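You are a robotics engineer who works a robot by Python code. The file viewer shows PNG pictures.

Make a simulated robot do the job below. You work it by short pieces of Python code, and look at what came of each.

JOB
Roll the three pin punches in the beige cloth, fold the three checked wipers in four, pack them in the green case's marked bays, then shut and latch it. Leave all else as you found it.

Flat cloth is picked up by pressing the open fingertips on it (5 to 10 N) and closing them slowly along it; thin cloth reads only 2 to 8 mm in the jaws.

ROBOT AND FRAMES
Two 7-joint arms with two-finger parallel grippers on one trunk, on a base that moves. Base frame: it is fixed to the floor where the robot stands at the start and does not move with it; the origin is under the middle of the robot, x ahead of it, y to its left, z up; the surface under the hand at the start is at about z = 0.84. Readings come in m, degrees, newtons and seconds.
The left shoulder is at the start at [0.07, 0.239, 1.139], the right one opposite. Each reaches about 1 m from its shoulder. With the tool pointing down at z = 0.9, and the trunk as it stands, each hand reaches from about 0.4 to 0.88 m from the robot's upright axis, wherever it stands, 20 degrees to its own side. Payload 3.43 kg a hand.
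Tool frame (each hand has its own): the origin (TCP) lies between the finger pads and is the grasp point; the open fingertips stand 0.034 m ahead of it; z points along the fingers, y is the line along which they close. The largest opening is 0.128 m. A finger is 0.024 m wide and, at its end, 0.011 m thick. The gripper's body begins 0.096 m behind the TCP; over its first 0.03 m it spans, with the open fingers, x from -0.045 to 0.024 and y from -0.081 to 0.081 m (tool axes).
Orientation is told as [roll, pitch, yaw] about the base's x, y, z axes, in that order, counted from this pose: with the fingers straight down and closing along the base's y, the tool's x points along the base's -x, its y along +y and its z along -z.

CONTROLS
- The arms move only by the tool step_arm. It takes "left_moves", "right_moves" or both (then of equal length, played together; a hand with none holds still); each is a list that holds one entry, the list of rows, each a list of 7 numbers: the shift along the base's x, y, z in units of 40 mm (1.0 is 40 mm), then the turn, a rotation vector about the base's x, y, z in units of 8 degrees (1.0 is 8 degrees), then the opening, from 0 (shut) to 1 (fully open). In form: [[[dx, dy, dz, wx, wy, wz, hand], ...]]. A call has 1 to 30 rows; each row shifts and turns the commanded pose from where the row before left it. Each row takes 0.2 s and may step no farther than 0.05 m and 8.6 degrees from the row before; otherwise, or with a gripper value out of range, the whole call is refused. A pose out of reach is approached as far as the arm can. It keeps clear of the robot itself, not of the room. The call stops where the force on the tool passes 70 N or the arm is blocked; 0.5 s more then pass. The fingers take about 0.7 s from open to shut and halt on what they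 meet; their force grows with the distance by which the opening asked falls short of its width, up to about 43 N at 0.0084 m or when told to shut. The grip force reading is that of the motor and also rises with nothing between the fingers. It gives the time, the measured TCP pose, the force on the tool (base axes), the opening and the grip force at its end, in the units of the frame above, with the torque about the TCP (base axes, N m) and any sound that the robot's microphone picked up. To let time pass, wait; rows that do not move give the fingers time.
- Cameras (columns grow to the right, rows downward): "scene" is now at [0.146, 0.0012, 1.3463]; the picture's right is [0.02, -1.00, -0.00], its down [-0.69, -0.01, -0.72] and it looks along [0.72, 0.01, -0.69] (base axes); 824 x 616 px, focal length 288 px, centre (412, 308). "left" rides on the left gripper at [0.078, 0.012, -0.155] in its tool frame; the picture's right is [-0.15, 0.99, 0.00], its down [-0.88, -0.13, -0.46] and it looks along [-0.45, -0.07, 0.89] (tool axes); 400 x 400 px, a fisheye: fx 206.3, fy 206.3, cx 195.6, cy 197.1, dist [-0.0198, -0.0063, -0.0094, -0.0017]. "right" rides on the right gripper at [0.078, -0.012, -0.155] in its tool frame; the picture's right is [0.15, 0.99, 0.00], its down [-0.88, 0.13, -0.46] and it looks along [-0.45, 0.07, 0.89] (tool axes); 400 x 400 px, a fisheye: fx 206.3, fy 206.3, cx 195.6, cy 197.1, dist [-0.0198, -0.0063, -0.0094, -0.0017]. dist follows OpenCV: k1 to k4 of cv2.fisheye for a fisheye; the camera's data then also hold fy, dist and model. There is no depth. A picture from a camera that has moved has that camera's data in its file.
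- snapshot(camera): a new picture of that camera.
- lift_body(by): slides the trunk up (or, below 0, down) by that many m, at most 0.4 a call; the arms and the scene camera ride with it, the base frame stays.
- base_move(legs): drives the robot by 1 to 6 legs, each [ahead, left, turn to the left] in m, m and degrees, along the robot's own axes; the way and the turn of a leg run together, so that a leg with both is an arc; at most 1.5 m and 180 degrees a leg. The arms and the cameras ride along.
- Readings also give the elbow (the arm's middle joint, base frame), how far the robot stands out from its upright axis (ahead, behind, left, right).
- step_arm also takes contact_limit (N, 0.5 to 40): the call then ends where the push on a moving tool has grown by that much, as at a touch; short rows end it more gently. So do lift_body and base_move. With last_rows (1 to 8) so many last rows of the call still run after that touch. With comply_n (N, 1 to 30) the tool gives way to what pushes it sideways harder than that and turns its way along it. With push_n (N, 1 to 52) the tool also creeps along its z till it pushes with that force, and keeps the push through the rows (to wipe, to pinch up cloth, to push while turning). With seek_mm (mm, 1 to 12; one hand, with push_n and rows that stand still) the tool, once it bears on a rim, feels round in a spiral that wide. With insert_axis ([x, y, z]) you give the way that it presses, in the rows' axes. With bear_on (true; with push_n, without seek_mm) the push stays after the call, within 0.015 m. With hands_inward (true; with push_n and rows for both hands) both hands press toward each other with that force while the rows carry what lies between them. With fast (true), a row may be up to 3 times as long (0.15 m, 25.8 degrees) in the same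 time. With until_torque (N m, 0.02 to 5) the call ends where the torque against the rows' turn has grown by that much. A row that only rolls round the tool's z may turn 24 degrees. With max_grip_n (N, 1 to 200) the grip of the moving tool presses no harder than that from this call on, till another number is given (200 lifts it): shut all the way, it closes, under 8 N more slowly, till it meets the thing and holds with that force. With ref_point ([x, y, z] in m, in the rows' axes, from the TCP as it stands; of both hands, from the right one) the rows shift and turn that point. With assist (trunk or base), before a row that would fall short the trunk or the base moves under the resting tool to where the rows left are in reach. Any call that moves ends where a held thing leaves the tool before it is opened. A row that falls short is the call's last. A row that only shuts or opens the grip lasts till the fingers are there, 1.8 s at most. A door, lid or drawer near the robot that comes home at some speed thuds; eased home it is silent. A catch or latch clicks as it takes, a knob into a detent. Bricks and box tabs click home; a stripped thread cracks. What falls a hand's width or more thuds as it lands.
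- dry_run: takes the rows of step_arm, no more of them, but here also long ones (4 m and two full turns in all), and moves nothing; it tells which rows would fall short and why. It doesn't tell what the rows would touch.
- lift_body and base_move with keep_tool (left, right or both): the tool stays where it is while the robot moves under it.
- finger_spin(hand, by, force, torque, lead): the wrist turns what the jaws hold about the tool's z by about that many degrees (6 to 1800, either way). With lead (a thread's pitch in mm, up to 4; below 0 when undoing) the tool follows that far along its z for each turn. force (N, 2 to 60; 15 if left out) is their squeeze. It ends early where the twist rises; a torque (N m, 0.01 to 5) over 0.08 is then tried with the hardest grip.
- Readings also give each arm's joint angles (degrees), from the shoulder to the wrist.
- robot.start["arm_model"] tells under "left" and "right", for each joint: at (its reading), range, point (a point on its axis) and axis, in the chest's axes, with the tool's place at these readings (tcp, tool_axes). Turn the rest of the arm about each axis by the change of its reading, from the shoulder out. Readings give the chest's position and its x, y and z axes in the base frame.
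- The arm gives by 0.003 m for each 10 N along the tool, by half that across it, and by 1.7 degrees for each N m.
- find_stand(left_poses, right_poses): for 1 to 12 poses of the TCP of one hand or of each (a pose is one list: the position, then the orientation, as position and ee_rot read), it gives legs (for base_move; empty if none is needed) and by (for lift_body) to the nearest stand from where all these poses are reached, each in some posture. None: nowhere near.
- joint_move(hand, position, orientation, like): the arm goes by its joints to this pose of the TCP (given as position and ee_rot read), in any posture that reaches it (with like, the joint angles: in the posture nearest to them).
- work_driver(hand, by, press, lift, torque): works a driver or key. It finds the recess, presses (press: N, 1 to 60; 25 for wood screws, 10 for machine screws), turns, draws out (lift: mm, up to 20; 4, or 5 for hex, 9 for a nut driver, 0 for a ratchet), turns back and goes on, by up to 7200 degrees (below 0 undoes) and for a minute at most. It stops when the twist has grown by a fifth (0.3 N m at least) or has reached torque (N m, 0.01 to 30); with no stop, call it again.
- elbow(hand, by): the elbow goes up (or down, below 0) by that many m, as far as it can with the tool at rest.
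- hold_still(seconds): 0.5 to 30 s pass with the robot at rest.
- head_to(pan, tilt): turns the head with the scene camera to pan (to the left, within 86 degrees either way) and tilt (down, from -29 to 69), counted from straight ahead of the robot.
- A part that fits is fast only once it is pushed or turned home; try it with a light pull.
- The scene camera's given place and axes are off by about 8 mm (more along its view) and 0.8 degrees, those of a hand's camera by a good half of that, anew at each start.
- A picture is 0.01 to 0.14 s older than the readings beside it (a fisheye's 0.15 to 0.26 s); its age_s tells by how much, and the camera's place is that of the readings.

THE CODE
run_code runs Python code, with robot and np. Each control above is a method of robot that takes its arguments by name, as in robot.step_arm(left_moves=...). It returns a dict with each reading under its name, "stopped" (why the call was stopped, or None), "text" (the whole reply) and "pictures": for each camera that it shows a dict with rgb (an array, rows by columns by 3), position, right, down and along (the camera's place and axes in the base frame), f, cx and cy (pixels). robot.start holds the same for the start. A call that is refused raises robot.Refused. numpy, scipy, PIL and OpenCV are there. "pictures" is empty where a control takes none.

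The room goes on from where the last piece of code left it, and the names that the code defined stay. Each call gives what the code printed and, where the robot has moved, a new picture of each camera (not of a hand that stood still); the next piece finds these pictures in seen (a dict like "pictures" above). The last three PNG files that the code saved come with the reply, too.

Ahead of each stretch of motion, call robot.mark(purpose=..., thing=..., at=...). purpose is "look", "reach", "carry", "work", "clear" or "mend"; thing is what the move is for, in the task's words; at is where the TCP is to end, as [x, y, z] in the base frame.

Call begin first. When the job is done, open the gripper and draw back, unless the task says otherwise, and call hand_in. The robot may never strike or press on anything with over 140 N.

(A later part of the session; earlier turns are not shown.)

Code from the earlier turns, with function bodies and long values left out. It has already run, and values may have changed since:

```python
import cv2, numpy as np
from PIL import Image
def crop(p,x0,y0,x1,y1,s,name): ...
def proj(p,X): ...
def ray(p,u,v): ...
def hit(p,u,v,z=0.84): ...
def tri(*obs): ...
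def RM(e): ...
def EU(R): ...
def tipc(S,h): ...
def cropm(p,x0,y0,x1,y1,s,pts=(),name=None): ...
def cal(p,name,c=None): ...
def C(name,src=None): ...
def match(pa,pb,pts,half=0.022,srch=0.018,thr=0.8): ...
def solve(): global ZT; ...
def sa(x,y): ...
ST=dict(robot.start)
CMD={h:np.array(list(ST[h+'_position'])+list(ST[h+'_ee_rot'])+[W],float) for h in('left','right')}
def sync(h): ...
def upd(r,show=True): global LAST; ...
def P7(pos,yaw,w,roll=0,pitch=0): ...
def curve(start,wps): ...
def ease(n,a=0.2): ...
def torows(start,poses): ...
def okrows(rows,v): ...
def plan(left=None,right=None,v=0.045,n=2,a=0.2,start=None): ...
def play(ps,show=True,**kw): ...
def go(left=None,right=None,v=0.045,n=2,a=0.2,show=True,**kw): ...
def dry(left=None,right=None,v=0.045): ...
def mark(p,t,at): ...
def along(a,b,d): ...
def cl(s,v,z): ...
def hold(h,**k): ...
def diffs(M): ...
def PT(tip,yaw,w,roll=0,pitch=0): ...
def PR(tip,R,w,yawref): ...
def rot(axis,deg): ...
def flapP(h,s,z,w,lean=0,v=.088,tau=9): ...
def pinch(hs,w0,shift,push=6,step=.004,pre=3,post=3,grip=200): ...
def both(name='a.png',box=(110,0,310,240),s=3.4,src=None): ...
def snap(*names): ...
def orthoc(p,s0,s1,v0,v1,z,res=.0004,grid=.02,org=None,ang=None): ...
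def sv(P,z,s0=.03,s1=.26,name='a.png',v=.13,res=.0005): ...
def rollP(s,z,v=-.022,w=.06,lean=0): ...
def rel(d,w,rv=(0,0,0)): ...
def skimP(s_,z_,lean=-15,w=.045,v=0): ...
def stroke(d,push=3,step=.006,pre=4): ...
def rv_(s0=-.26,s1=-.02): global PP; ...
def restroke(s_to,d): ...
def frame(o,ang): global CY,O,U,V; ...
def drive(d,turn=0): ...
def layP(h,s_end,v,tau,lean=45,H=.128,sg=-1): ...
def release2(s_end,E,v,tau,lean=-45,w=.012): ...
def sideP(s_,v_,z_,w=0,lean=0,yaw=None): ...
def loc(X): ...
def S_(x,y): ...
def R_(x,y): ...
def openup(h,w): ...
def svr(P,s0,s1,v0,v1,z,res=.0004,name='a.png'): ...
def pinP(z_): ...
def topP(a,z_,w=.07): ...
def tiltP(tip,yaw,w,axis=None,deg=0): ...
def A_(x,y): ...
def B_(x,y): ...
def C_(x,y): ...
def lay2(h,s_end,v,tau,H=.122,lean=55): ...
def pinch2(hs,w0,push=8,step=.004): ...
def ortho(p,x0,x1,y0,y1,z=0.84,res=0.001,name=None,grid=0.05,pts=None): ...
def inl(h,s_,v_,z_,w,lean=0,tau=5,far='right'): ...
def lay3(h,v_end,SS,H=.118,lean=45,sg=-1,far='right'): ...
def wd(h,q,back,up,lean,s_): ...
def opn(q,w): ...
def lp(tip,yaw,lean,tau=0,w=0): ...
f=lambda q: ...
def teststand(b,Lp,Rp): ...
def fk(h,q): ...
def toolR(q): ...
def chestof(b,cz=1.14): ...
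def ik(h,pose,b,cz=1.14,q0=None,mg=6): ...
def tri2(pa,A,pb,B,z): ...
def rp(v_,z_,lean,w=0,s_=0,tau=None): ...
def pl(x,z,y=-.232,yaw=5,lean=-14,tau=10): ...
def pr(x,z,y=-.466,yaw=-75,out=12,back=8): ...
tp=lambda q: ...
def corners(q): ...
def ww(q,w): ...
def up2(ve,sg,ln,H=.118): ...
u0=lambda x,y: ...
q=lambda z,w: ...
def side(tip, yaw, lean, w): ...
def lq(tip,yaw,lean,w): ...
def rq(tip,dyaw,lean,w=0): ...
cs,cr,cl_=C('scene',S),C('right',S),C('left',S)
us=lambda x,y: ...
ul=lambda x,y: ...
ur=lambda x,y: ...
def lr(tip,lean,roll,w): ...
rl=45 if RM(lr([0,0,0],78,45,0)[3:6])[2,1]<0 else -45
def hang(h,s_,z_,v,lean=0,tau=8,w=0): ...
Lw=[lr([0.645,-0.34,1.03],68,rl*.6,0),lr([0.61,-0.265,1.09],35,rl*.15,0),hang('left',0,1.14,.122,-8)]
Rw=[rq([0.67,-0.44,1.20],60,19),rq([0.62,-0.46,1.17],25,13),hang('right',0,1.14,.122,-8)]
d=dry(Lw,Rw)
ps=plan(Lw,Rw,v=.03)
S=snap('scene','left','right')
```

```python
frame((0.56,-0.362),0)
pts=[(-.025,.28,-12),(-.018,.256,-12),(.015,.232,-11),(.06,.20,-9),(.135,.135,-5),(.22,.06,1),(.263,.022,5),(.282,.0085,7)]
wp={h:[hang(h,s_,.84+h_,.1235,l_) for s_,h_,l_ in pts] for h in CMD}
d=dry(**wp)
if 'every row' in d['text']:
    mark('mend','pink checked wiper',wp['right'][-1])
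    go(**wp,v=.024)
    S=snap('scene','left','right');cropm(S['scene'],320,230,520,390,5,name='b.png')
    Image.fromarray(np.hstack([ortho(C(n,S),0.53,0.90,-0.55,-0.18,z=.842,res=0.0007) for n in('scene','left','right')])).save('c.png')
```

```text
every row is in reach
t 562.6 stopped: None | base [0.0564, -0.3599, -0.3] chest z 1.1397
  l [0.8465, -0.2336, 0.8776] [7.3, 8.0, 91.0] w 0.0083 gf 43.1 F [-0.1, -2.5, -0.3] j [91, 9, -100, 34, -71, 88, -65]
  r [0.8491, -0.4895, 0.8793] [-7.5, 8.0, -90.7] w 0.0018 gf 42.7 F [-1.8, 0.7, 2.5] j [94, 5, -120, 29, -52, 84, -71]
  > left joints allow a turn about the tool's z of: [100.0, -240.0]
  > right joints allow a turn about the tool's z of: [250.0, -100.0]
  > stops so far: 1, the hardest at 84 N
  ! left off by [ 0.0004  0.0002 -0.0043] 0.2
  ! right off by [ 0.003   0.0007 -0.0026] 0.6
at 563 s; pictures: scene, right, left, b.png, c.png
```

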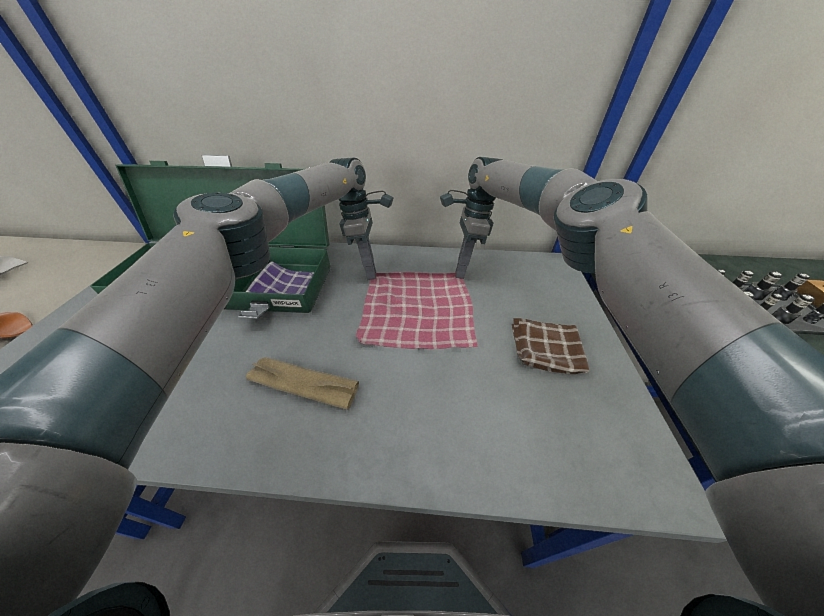

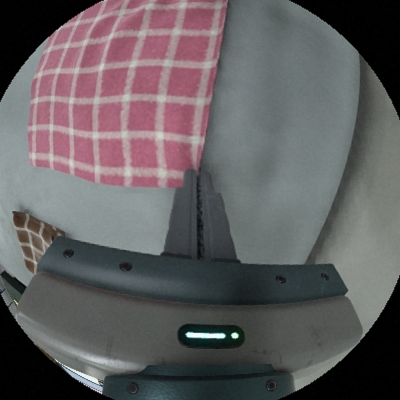

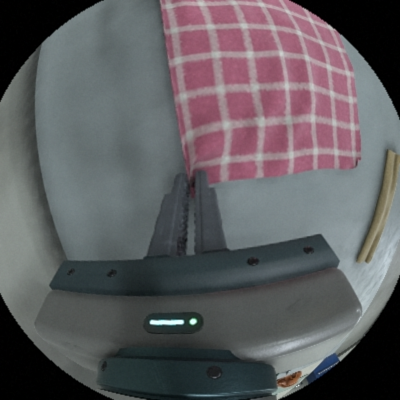

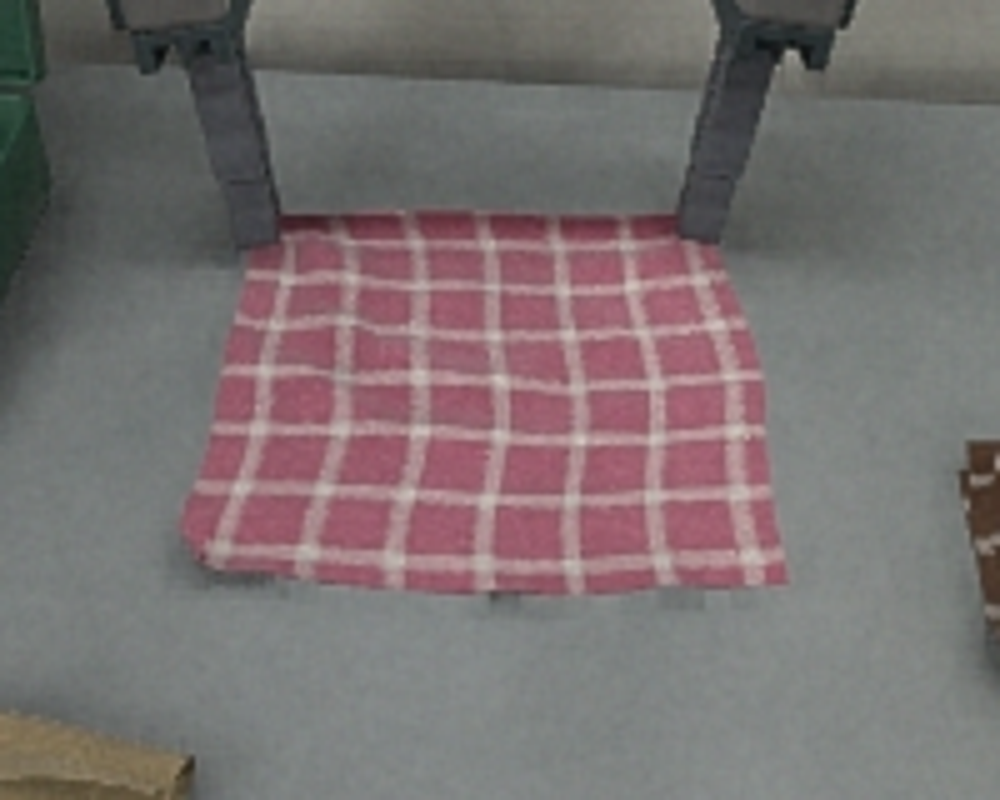

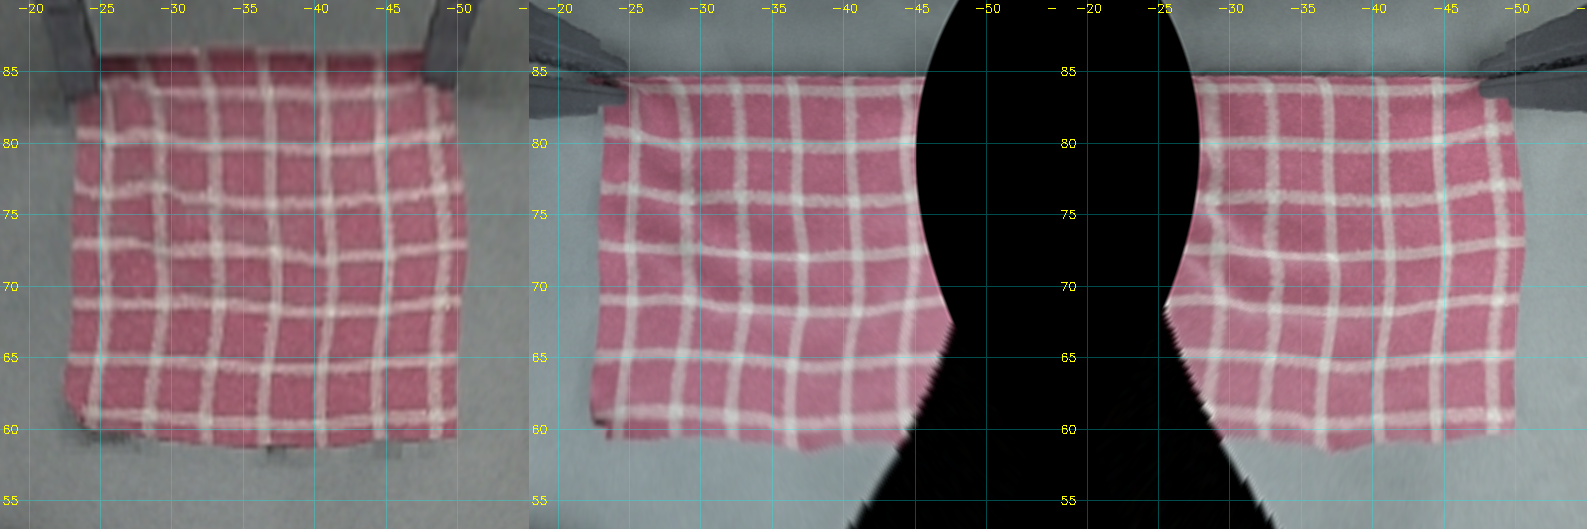

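```python
w1={h:[hang(h,.296,.8515,.1235,4,w=.028)] for h in CMD}
frame((0.732,-0.367),0);VV=.115;TA=2;w0=.052
w2={h:[hang(h,.145,.851,.123,-2,6,.03),hang(h,.15,.875,.124,-4,5,.035),hang(h,.09,.905,.12,-3,3,.045),flapP(h,.01,.885,w0,0,VV,TA),flapP(h,0,.862,w0,0,VV,TA)] for h in CMD}
d=dry(**{h:w1[h]+w2[h] for h in CMD})
if 'every row' in d['text']:
    mark('mend','pink checked wiper: first fold',flapP('left',0,.8438,w0,0,VV,TA))
    go(**w1,n=3,a=0,show=False)
    go(**w2,v=.025)
    S=snap('scene','left','right');cropm(S['scene'],320,230,520,390,5,name='b.png')
    Image.fromarray(np.hstack([ortho(C(n,S),0.55,0.90,-0.55,-0.18,z=.842,res=0.0007) for n in('scene','left','right')])).save('c.png')
```

```text
every row is in reach
  ! left off by [ 0.0007  0.0005 -0.0041] 0.4
  ! right off by [ 0.0003 -0.001  -0.0042] 0.7
t 568.5 stopped: None | base [0.0564, -0.3599, -0.3] chest z 1.1404
  l [0.7326, -0.25, 0.8917] [0.2, 2.2, 90.0] w 0.0511 gf 0.0 F [0.3, -0.6, 0.2] j [99, 24, -107, 84, -79, 76, -32]
  r [0.7325, -0.484, 0.892] [-0.3, 1.9, -89.8] w 0.0518 gf 0.0 F [-1.0, -0.3, -0.2] j [109, 20, -124, 84, -66, 64, -38]
  > left joints allow a turn about the tool's z of: [140.0, -220.0]
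  > right joints allow a turn about the tool's z of: [220.0, -130.0]
  > stops so far: 1, the hardest at 84 N
  ! left off by [ 0.0006  0.0008 -0.0043] 0.3
  ! right off by [ 0.0005 -0.0008 -0.004 ] 0.4
at 568 s; pictures: scene, right, left, b.png, c.png
```

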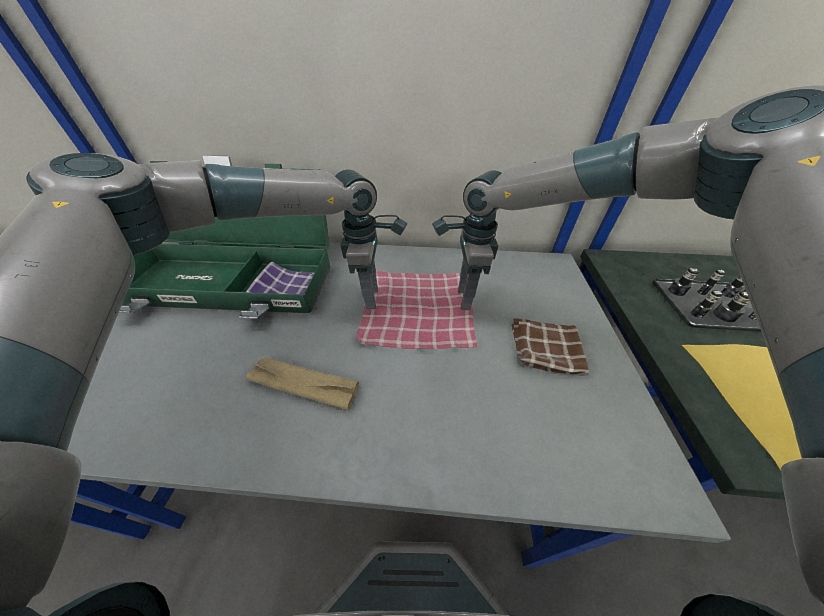

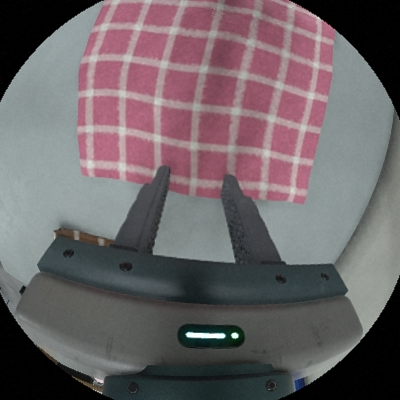

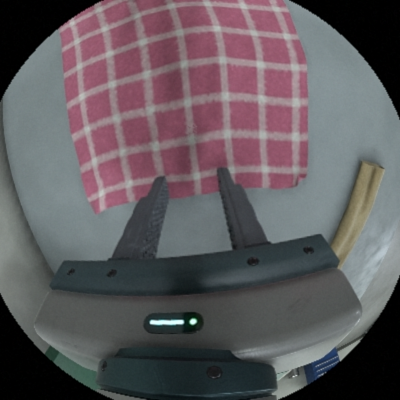

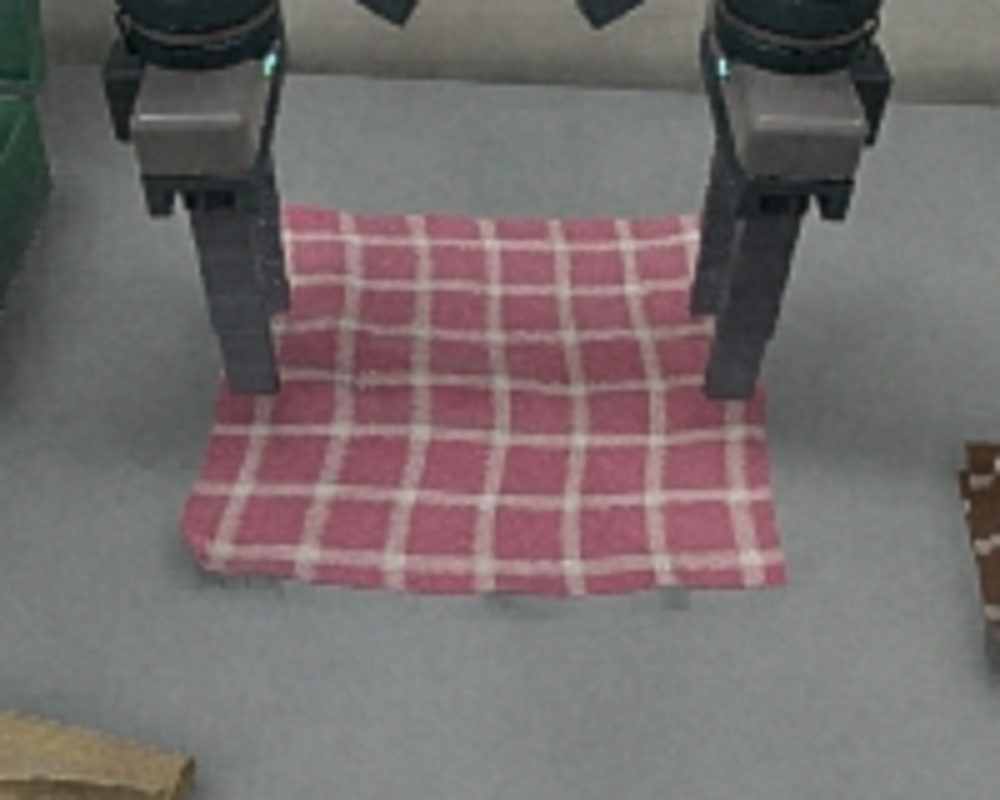

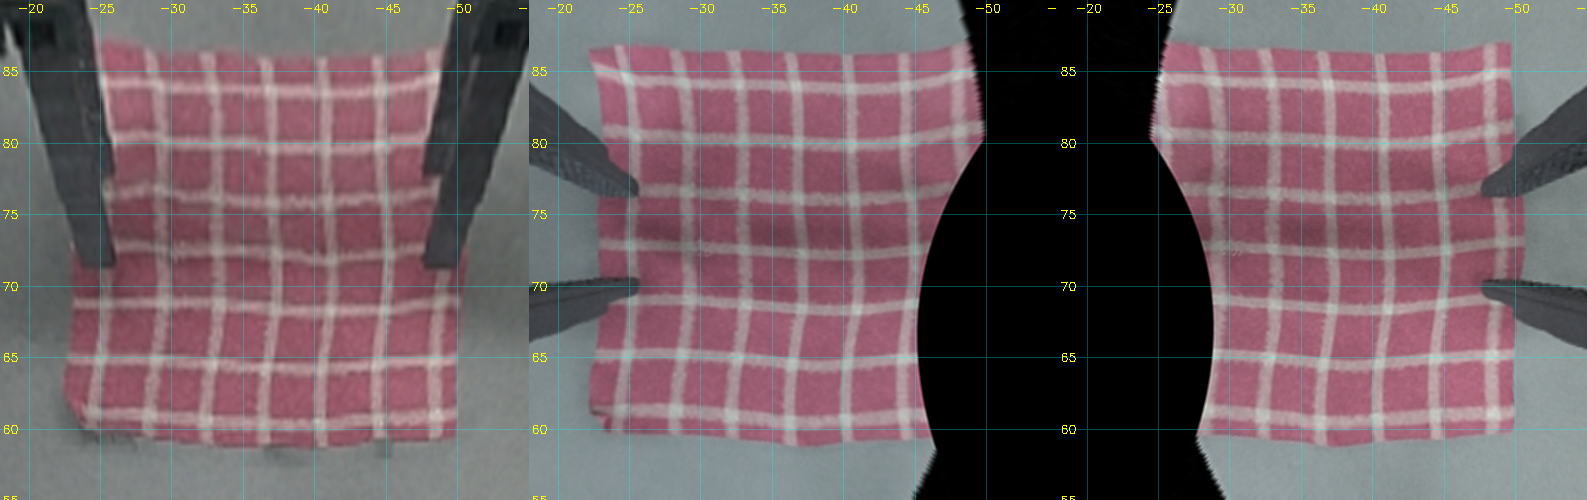

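```python
se=-.093
go(**{h:[flapP(h,0,.8455,w0,0,VV,TA)] for h in CMD},v=.015,n=2,show=False)
up={h:[flapP(h,0.004,.90,0,0,VV,TA),flapP(h,0.035,.975,0,-6,VV,TA)]+lay2(h,se,VV,TA,lean=50) for h in CMD}
d=dry(**up)
pinch2(['left','right'],w0,step=.005)
if min(ST['left_grip_width'],ST['right_grip_width'])>.0012 and 'every row' in d['text']:
    go(**{h:up[h][:3] for h in up},v=.03,a=.3)
S=snap('left','right','scene');both('a.png',(60,0,360,300),2.2,S);cropm(S['scene'],320,200,520,360,5,name='b.png');
```

```text
! left off by [ 0.0006  0.0001 -0.0032] 0.2
  ! right off by [ 0.0007 -0.0004 -0.0033] 0.3
every row is in reach
t 579.7 stopped: None | base [0.0564, -0.3599, -0.3] chest z 1.1406
  l [0.7326, -0.2515, 0.8761] [0.1, 2.0, 90.1] w 0.0025 gf 43.0 F [-0.4, -0.7, 8.0] j [98, 24, -107, 83, -80, 75, -32]
  r [0.7332, -0.4826, 0.8759] [-0.3, 1.8, -90.1] w 0.0072 gf 18.8 F [-0.2, -0.8, 8.2] j [107, 19, -125, 83, -67, 64, -38]
  > left joints allow a turn about the tool's z of: [140.0, -220.0]
  > right joints allow a turn about the tool's z of: [220.0, -130.0]
  > stops so far: 1, the hardest at 84 N
t 582.2 stopped: None | base [0.0564, -0.3599, -0.3] chest z 1.1407
  l [0.8054, -0.2504, 1.0075] [-13.7, 1.8, 89.7] w 0.0022 gf 43.1 F [0.3, -1.4, 0.6] j [107, 22, -104, 78, -84, 77, -35]
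  r [0.8054, -0.4839, 1.0075] [14.0, 1.7, -89.3] w 0.0022 gf 42.9 F [-0.1, 0.7, -0.5] j [116, 19, -122, 78, -70, 65, -39]
  > left joints allow a turn about the tool's z of: [130.0, -210.0]
  > right joints allow a turn about the tool's z of: [220.0, -130.0]
  > stops so far: 1, the hardest at 84 N
  ! left off by [-0.0004  0.0004 -0.0045] 0.4
  ! right off by [-0.0004 -0.0007 -0.0045] 0.3
at 582 s; pictures: scene, right, left, a.png, b.png
```

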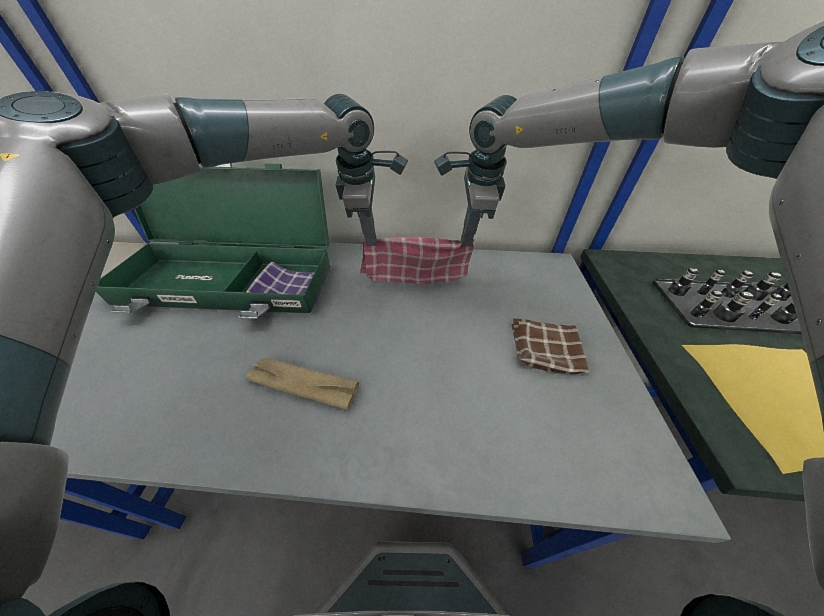

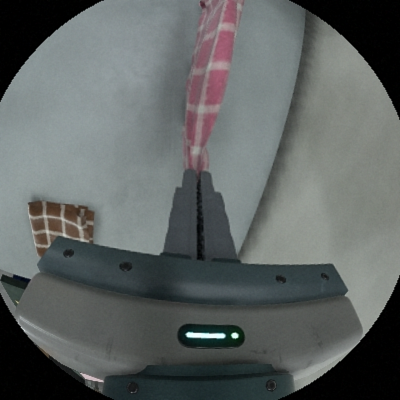

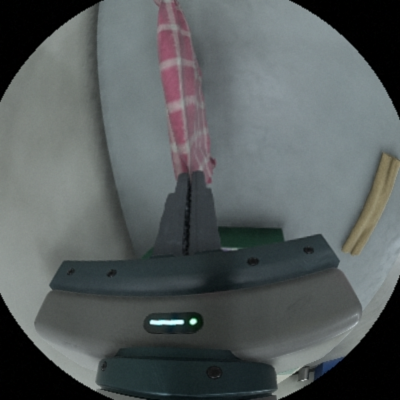

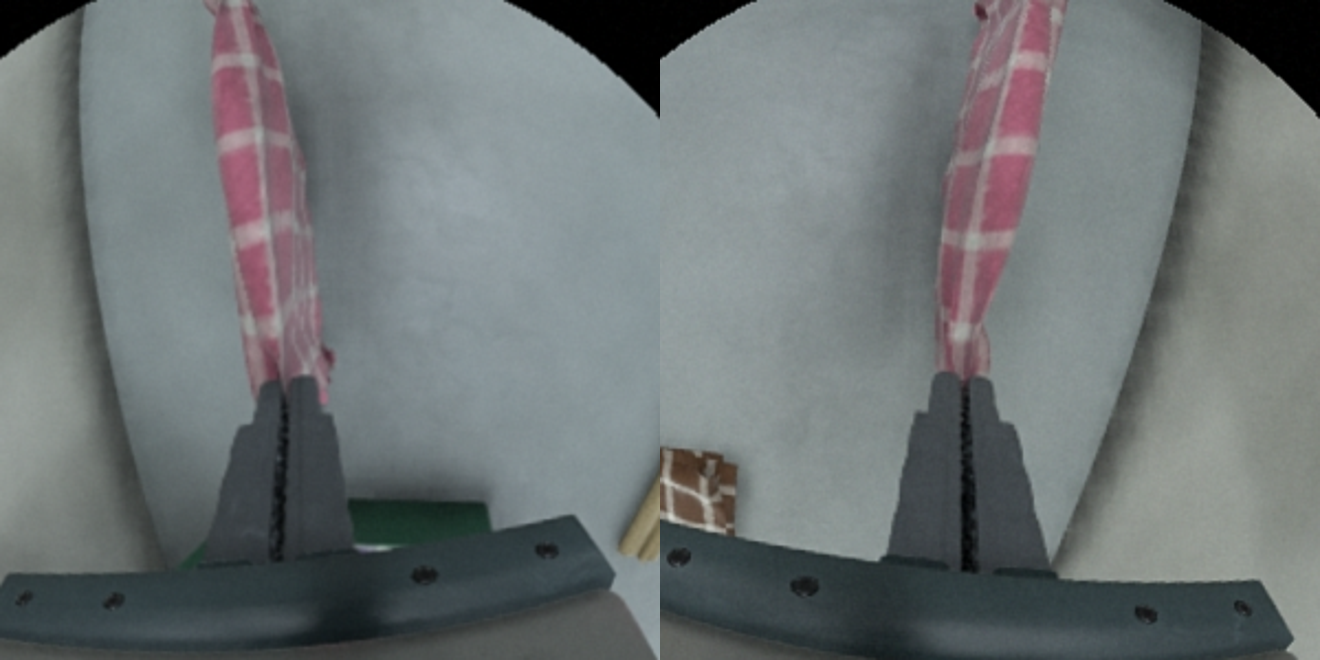

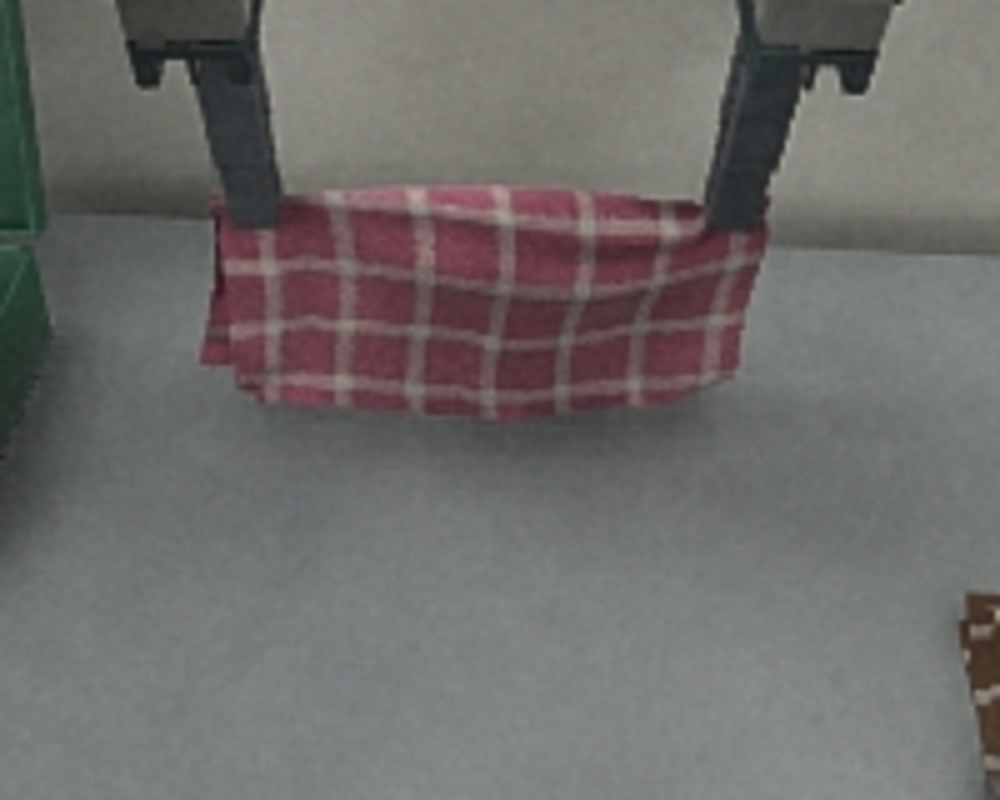

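```python
pts=[(.15,.114,17),(.115,.086,23),(.06,.054,34),(.02,.023,41),(0,.0125,44)]
up={h:[flapP(h,se+a,.841+z_,0,-l_,VV,TA) for a,z_,l_ in pts] for h in CMD}
print(np.round(corners(up['left'][-1]),3))
mark('mend','pink checked wiper: first fold',up['left'][-1])
go(**up,v=.022,a=.2)
S1=snap('scene')
sv_={h:CMD[h].copy() for h in CMD}
for h in CMD: CMD[h]=openup(h,.014)
wp={h:[flapP(h,se-.017,.841+.035,.014,-43,VV,TA),flapP(h,se-.012,.841+.08,.03,-26,VV,TA),flapP(h,-.06,.841+.125,.06,-4,VV+.005,TA)] for h in CMD}
d=dry(**wp)
for h in CMD: CMD[h]=sv_[h]
if 'every row' in d['text']:
    go(**{h:[openup(h,.014)] for h in CMD},n=3,a=0,show=False)
    go(**wp)
S=snap('scene','left','right')
Image.fromarray(np.hstack([ortho(C(n,S),0.58,0.82,-0.54,-0.19,z=0.846,res=0.0007) for n in('scene','left','right')])).save('a.png')
cropm(S['scene'],330,260,510,360,6,name='b.png');
```

```text
[[ 0.608 -0.202  1.002]
 [ 0.492 -0.202  0.89 ]
 [ 0.606 -0.271  1.004]
 [ 0.49  -0.271  0.891]]
t 585.3 stopped: None | base [0.0564, -0.3599, -0.3] chest z 1.1415
  l [0.6157, -0.2502, 0.8737] [-43.7, 1.4, 88.4] w 0.0025 gf 42.6 F [1.1, -2.7, 2.8] j [97, 30, -118, 136, -146, 84, 26]
  r [0.6145, -0.4835, 0.8747] [43.8, 1.4, -88.4] w 0.0022 gf 43.2 F [2.1, 0.7, -0.1] j [103, 28, -125, 136, -146, 79, 32]
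  > left joints allow a turn about the tool's z of: [220.0, -200.0]
  > right joints allow a turn about the tool's z of: [200.0, -220.0]
  > stops so far: 1, the hardest at 84 N
  ! left off by [ 0.0003  0.0006 -0.0042] 0.4
  ! right off by [-0.0009 -0.0003 -0.0032] 0.3
every row is in reach
  ! left off by [-0.      0.0006 -0.0051] 0.3
  ! right off by [-0.0001 -0.0005 -0.004 ] 0.3
t 589.0 stopped: None | base [0.0564, -0.3599, -0.3] chest z 1.1412
  l [0.669, -0.2456, 0.9951] [-3.8, 2.1, 89.8] w 0.0605 gf 0.1 F [0.3, -1.0, -0.2] j [110, 30, -104, 100, -77, 80, -22]
  r [0.6688, -0.4885, 0.9962] [3.7, 2.0, -89.6] w 0.0598 gf 0.1 F [-0.5, 0.2, 0.2] j [117, 28, -114, 100, -71, 72, -26]
  > left joints allow a turn about the tool's z of: [150.0, -210.0]
  > right joints allow a turn about the tool's z of: [210.0, -150.0]
  > stops so far: 1, the hardest at 84 N
  ! left off by [-0.0006  0.0002 -0.0048] 0.2
  ! right off by [-0.0008 -0.0003 -0.0037] 0.4
at 589 s; pictures: scene, right, left, a.png, b.png
```

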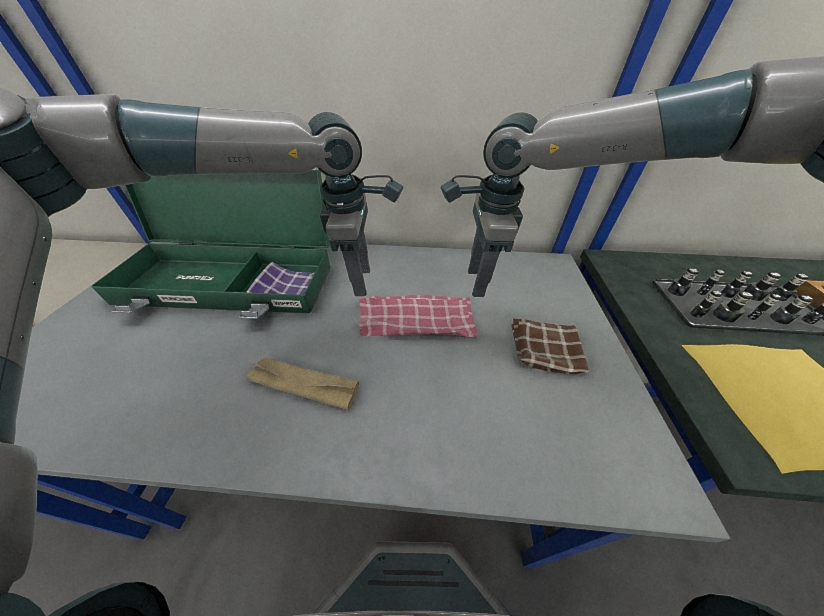

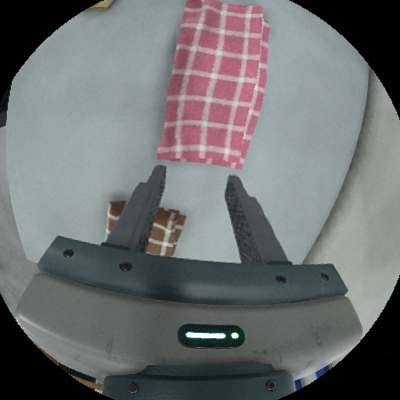

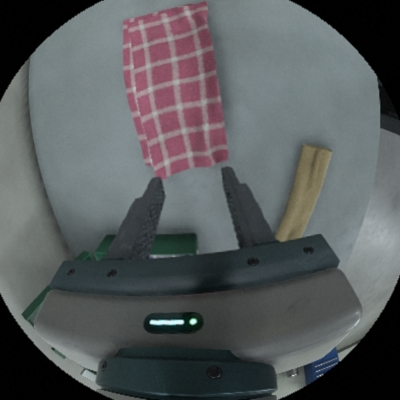

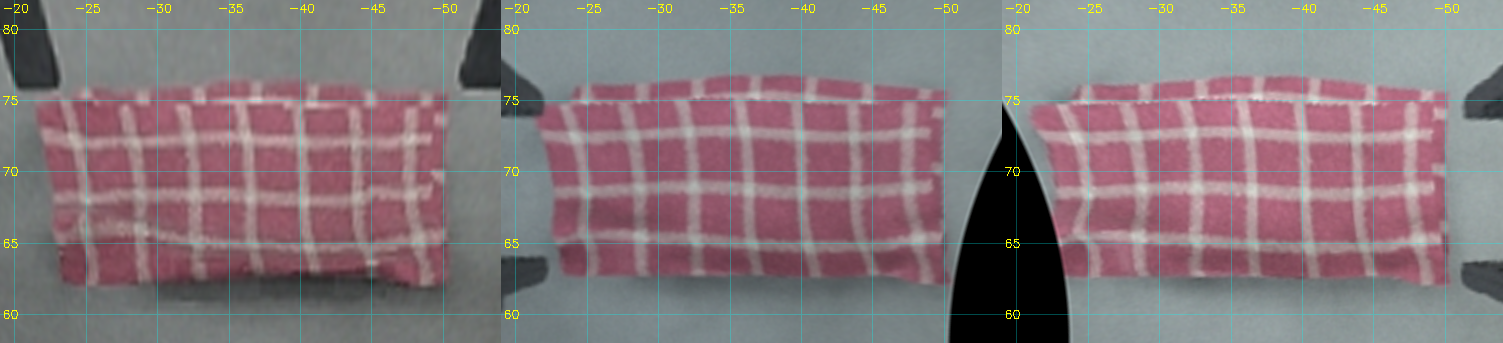

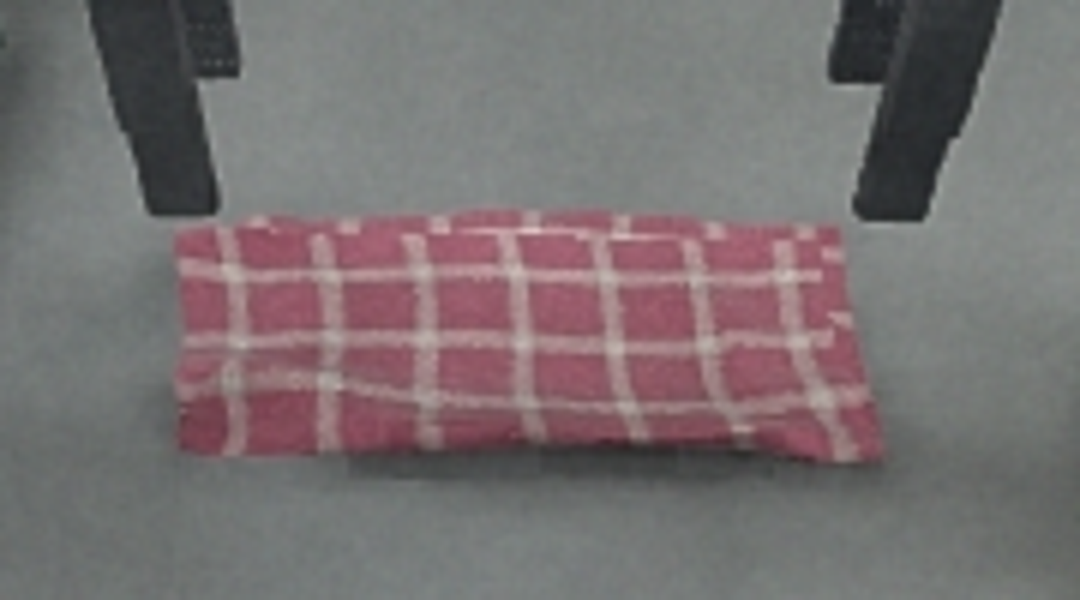

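```python
frame((0.644,-0.3635),2.0);SS={'left':0,'right':.085};TI=8;w0=.06
L=[P7([0.64,-0.238,1.0],45,w0,-2,-2),inl('left',-.018,.085,.96,w0,0,TI),inl('left',-.006,.015,.915,w0,0,TI),inl('left',0,0,.877,w0,0,TI),inl('left',0,0,.8475,w0,0,TI)]
L[1][5]=8
R=[P7([0.72,-0.49,1.0],-135,w0,2,-2),inl('right',.103,-.085,.96,w0,0,TI),inl('right',.091,-.015,.915,w0,0,TI),inl('right',.085,0,.877,w0,0,TI),inl('right',.085,0,.8485,w0,0,TI)]
R[1][5]=-172
d=dry(L,R)
if 'every row' in d['text']:
    mark('mend','pink checked wiper: second fold',L[-1])
    go(L,R,a=.3)
    S=snap('left','right');both('a.png',(60,40,360,300),2.2,S)
    ve=-.03
    prof=[(.165,.136,8),(.14,.117,22),(.105,.092,31),(.058,.054,38),(.02,.025,42),(0,.0142,43)]
    u={h:[inl(h,SS[h],.001,.895,0,0,TI),inl(h,SS[h],.02,.962,0,0,TI),inl(h,SS[h],.085,.987,0,2,TI)]+[inl(h,SS[h],ve+a,.841+z_,0,l_,TI) for a,z_,l_ in prof] for h in CMD}
    dry(**u)
```

```text
every row is in reach
t 593.6 stopped: None | base [0.0564, -0.3598, -0.3] chest z 1.1404
  l [0.639, -0.3633, 0.8776] [0.3, -8.0, 1.8] w 0.0601 gf 0.0 F [0.3, -0.2, 2.4] j [98, 15, -104, 102, -94, 77, -90]
  r [0.7334, -0.3604, 0.8787] [-0.2, -8.0, -177.9] w 0.0598 gf 0.1 F [-0.3, 0.1, 0.5] j [105, 2, -126, 64, -53, 72, 47]
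  > left joints allow a turn about the tool's z of: [80.0, -260.0]
  > right joints allow a turn about the tool's z of: [130.0, -220.0]
  > stops so far: 1, the hardest at 84 N
  ! left off by [-0.0003  0.0004 -0.0036] 0.3
  ! right off by [-0.0003 -0.     -0.0035] 0.2
every row is in reach
at 594 s; pictures: scene, right, left, a.png
```

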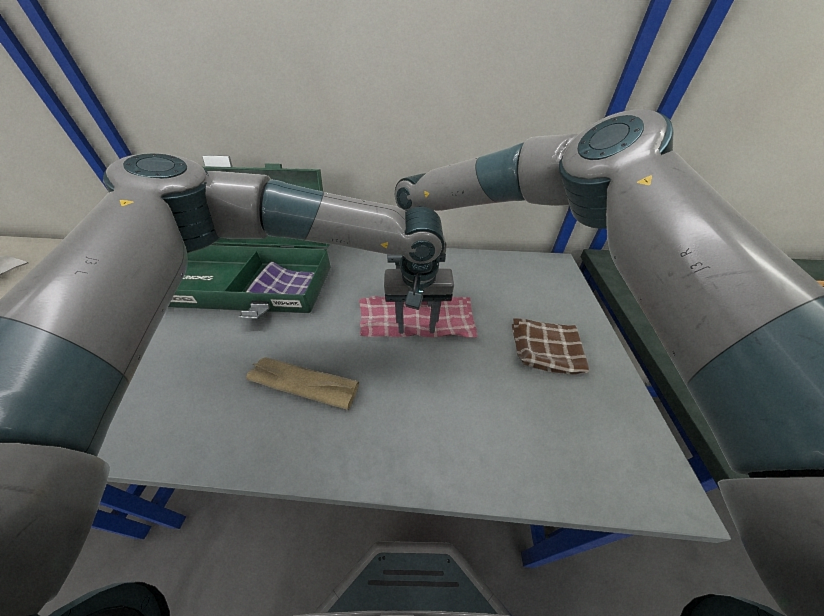

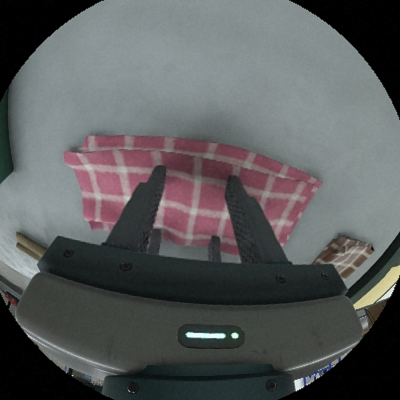

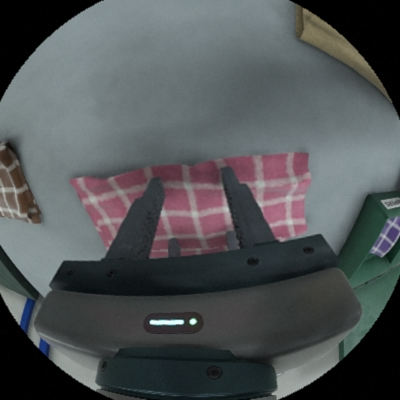

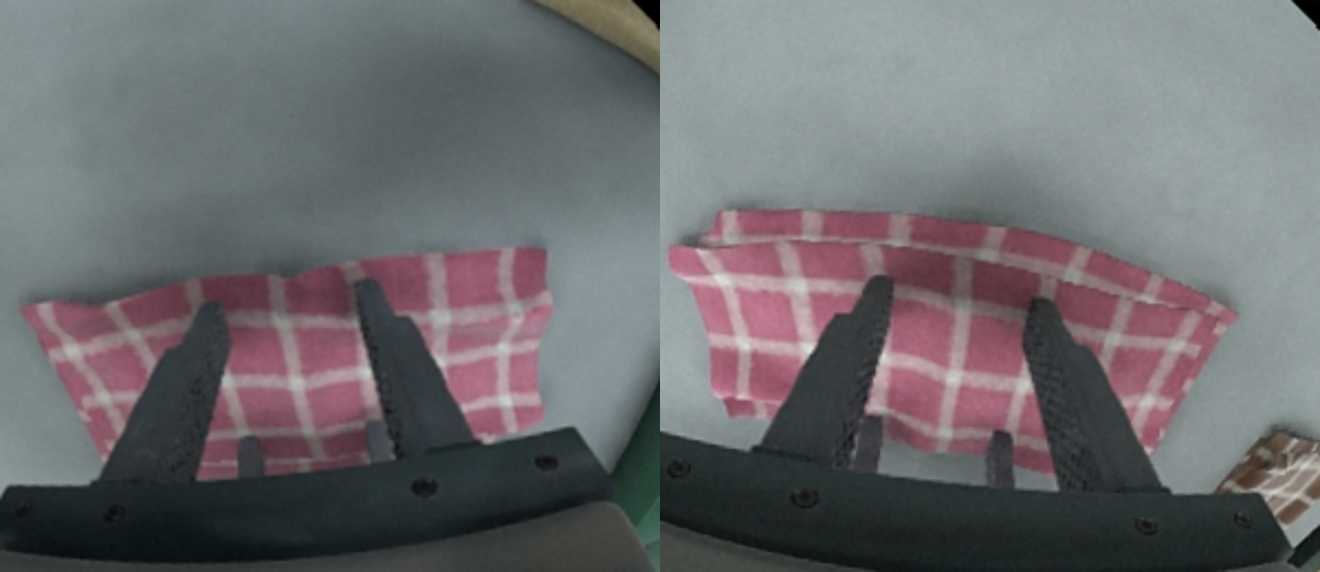

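```python
pinch2(['left','right'],w0,step=.005)
SS={'left':0.0005,'right':.0835}
u={h:[inl(h,SS[h],.001,.895,0,0,TI),inl(h,SS[h],.02,.962,0,0,TI),inl(h,SS[h],.085,.987,0,2,TI)]+[inl(h,SS[h],ve+a,.841+z_,0,l_,TI) for a,z_,l_ in prof] for h in CMD}
if min(ST['left_grip_width'],ST['right_grip_width'])>.0025:
    go(**{h:u[h][:4] for h in u},v=.03,a=.3)
S=snap('left','right','scene');both('a.png',(80,60,330,280),2.6,S);cropm(S['scene'],290,200,450,350,5.5,name='b.png');
```

```text
t 604.3 stopped: None | base [0.0564, -0.3599, -0.3] chest z 1.1403
  l [0.6391, -0.3634, 0.8772] [-0.1, -8.2, 2.0] w 0.0068 gf 6.8 F [0.8, -0.8, 7.6] j [98, 16, -104, 102, -94, 76, -91]
  r [0.7326, -0.3605, 0.8776] [-0.3, -8.1, -177.9] w 0.0079 gf 13.2 F [-1.9, -0.7, 8.5] j [104, 2, -125, 64, -53, 72, 47]
  > left joints allow a turn about the tool's z of: [80.0, -260.0]
  > right joints allow a turn about the tool's z of: [130.0, -220.0]
  > stops so far: 1, the hardest at 84 N
t 608.1 stopped: None | base [0.0564, -0.3599, -0.3] chest z 1.1407
  l [0.635, -0.2327, 1.0066] [8.1, -7.4, 0.7] w 0.0036 gf 43.3 F [0.4, -1.4, -0.3] j [109, 29, -100, 108, -83, 91, -101]
  r [0.7272, -0.2305, 1.0056] [-7.7, -7.9, -176.7] w 0.0036 gf 43.1 F [-1.7, 0.1, -0.9] j [109, -9, -115, 48, -46, 83, 47]
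  > left joints allow a turn about the tool's z of: [70.0, -290.0]
  > right joints allow a turn about the tool's z of: [140.0, -220.0]
  > stops so far: 1, the hardest at 84 N
  ! left off by [-0.0002  0.0007 -0.0037] 0.6
  ! right off by [-0.0004 -0.0003 -0.0047] 0.4
at 608 s; pictures: scene, right, left, a.png, b.png
```

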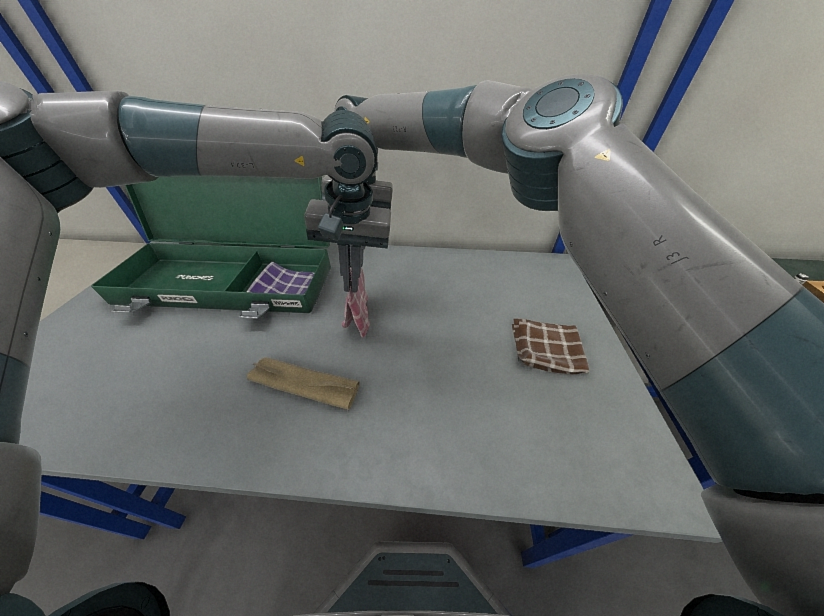

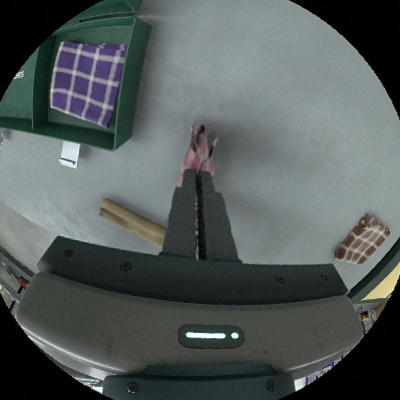

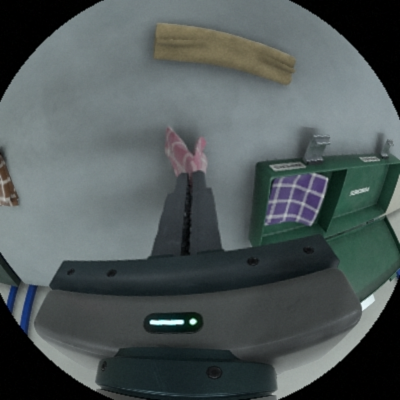

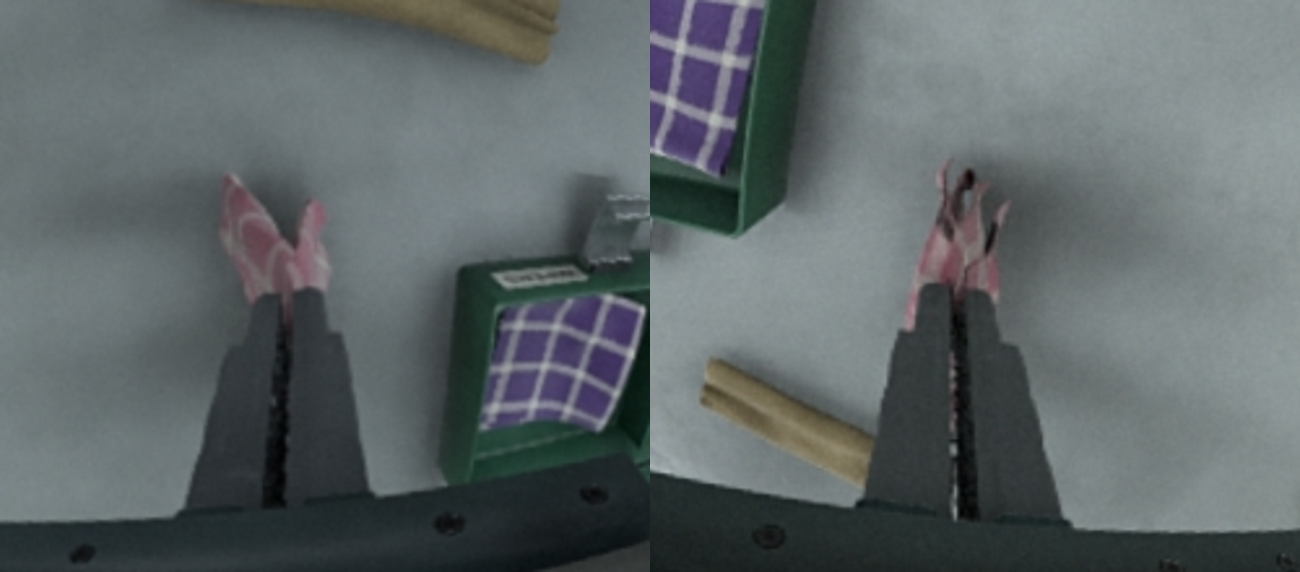

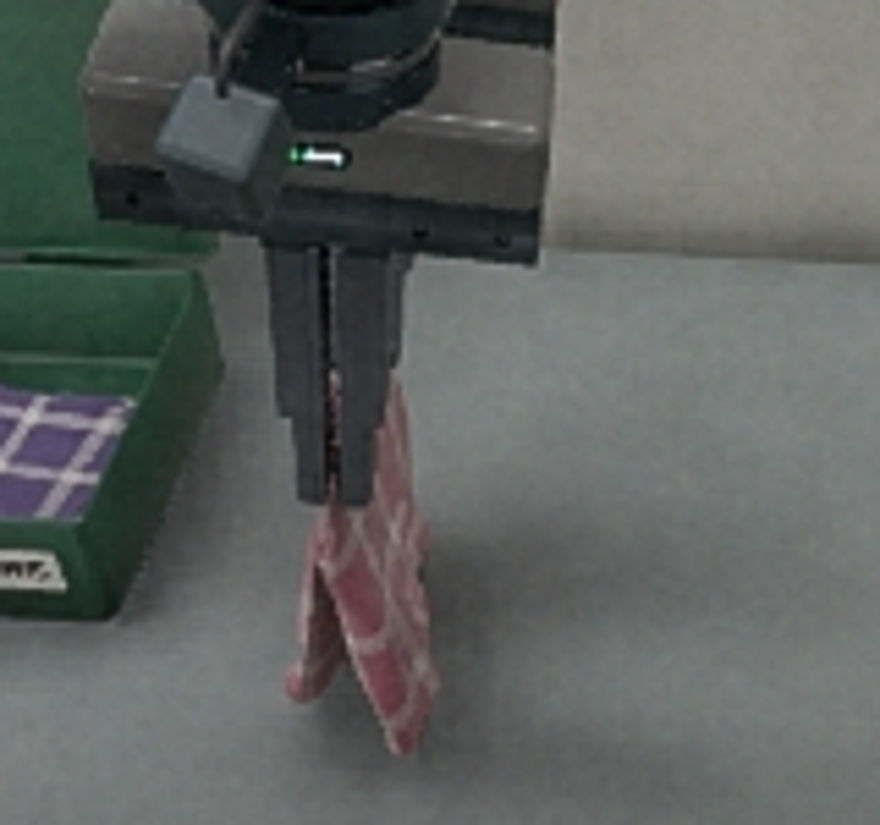

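```python
ve=-.046
prof=[(.165,.127,22),(.14,.111,29),(.108,.10,33),(.075,.075,37),(.042,.045,40),(.016,.024,42),(0,.0145,43)]
u={h:[inl(h,SS[h],ve+a,.841+z_,0,l_,TI) for a,z_,l_ in prof] for h in CMD}
d=dry(**u)
mark('mend','pink checked wiper: second fold',u['left'][-1])
if 'every row' in d['text']: go(**u,v=.018,a=.15)
S=snap('left','right','scene');both('a.png',(80,60,330,280),2.6,S);cropm(S['scene'],350,260,470,370,8,name='b.png');
```

```text
every row is in reach
t 612.6 stopped: None | base [0.0564, -0.3598, -0.3] chest z 1.1405
  l [0.6417, -0.4336, 0.8771] [43.9, -5.5, -3.4] w 0.0036 gf 42.9 F [0.4, -1.4, 4.7] j [99, -21, -121, 64, -81, 105, -103]
  r [0.734, -0.4316, 0.8771] [-43.3, -5.6, -172.3] w 0.0036 gf 42.9 F [-4.4, 0.6, -0.9] j [90, 30, -105, 74, -42, 59, 20]
  > left joints allow a turn about the tool's z of: [60.0, -270.0]
  > right joints allow a turn about the tool's z of: [180.0, -200.0]
  > stops so far: 1, the hardest at 84 N
  ! left off by [-0.0005 -0.001  -0.003 ] 0.7
  ! right off by [-0.0006 -0.0023 -0.003 ] 0.3
at 613 s; pictures: scene, right, left, a.png, b.png
```

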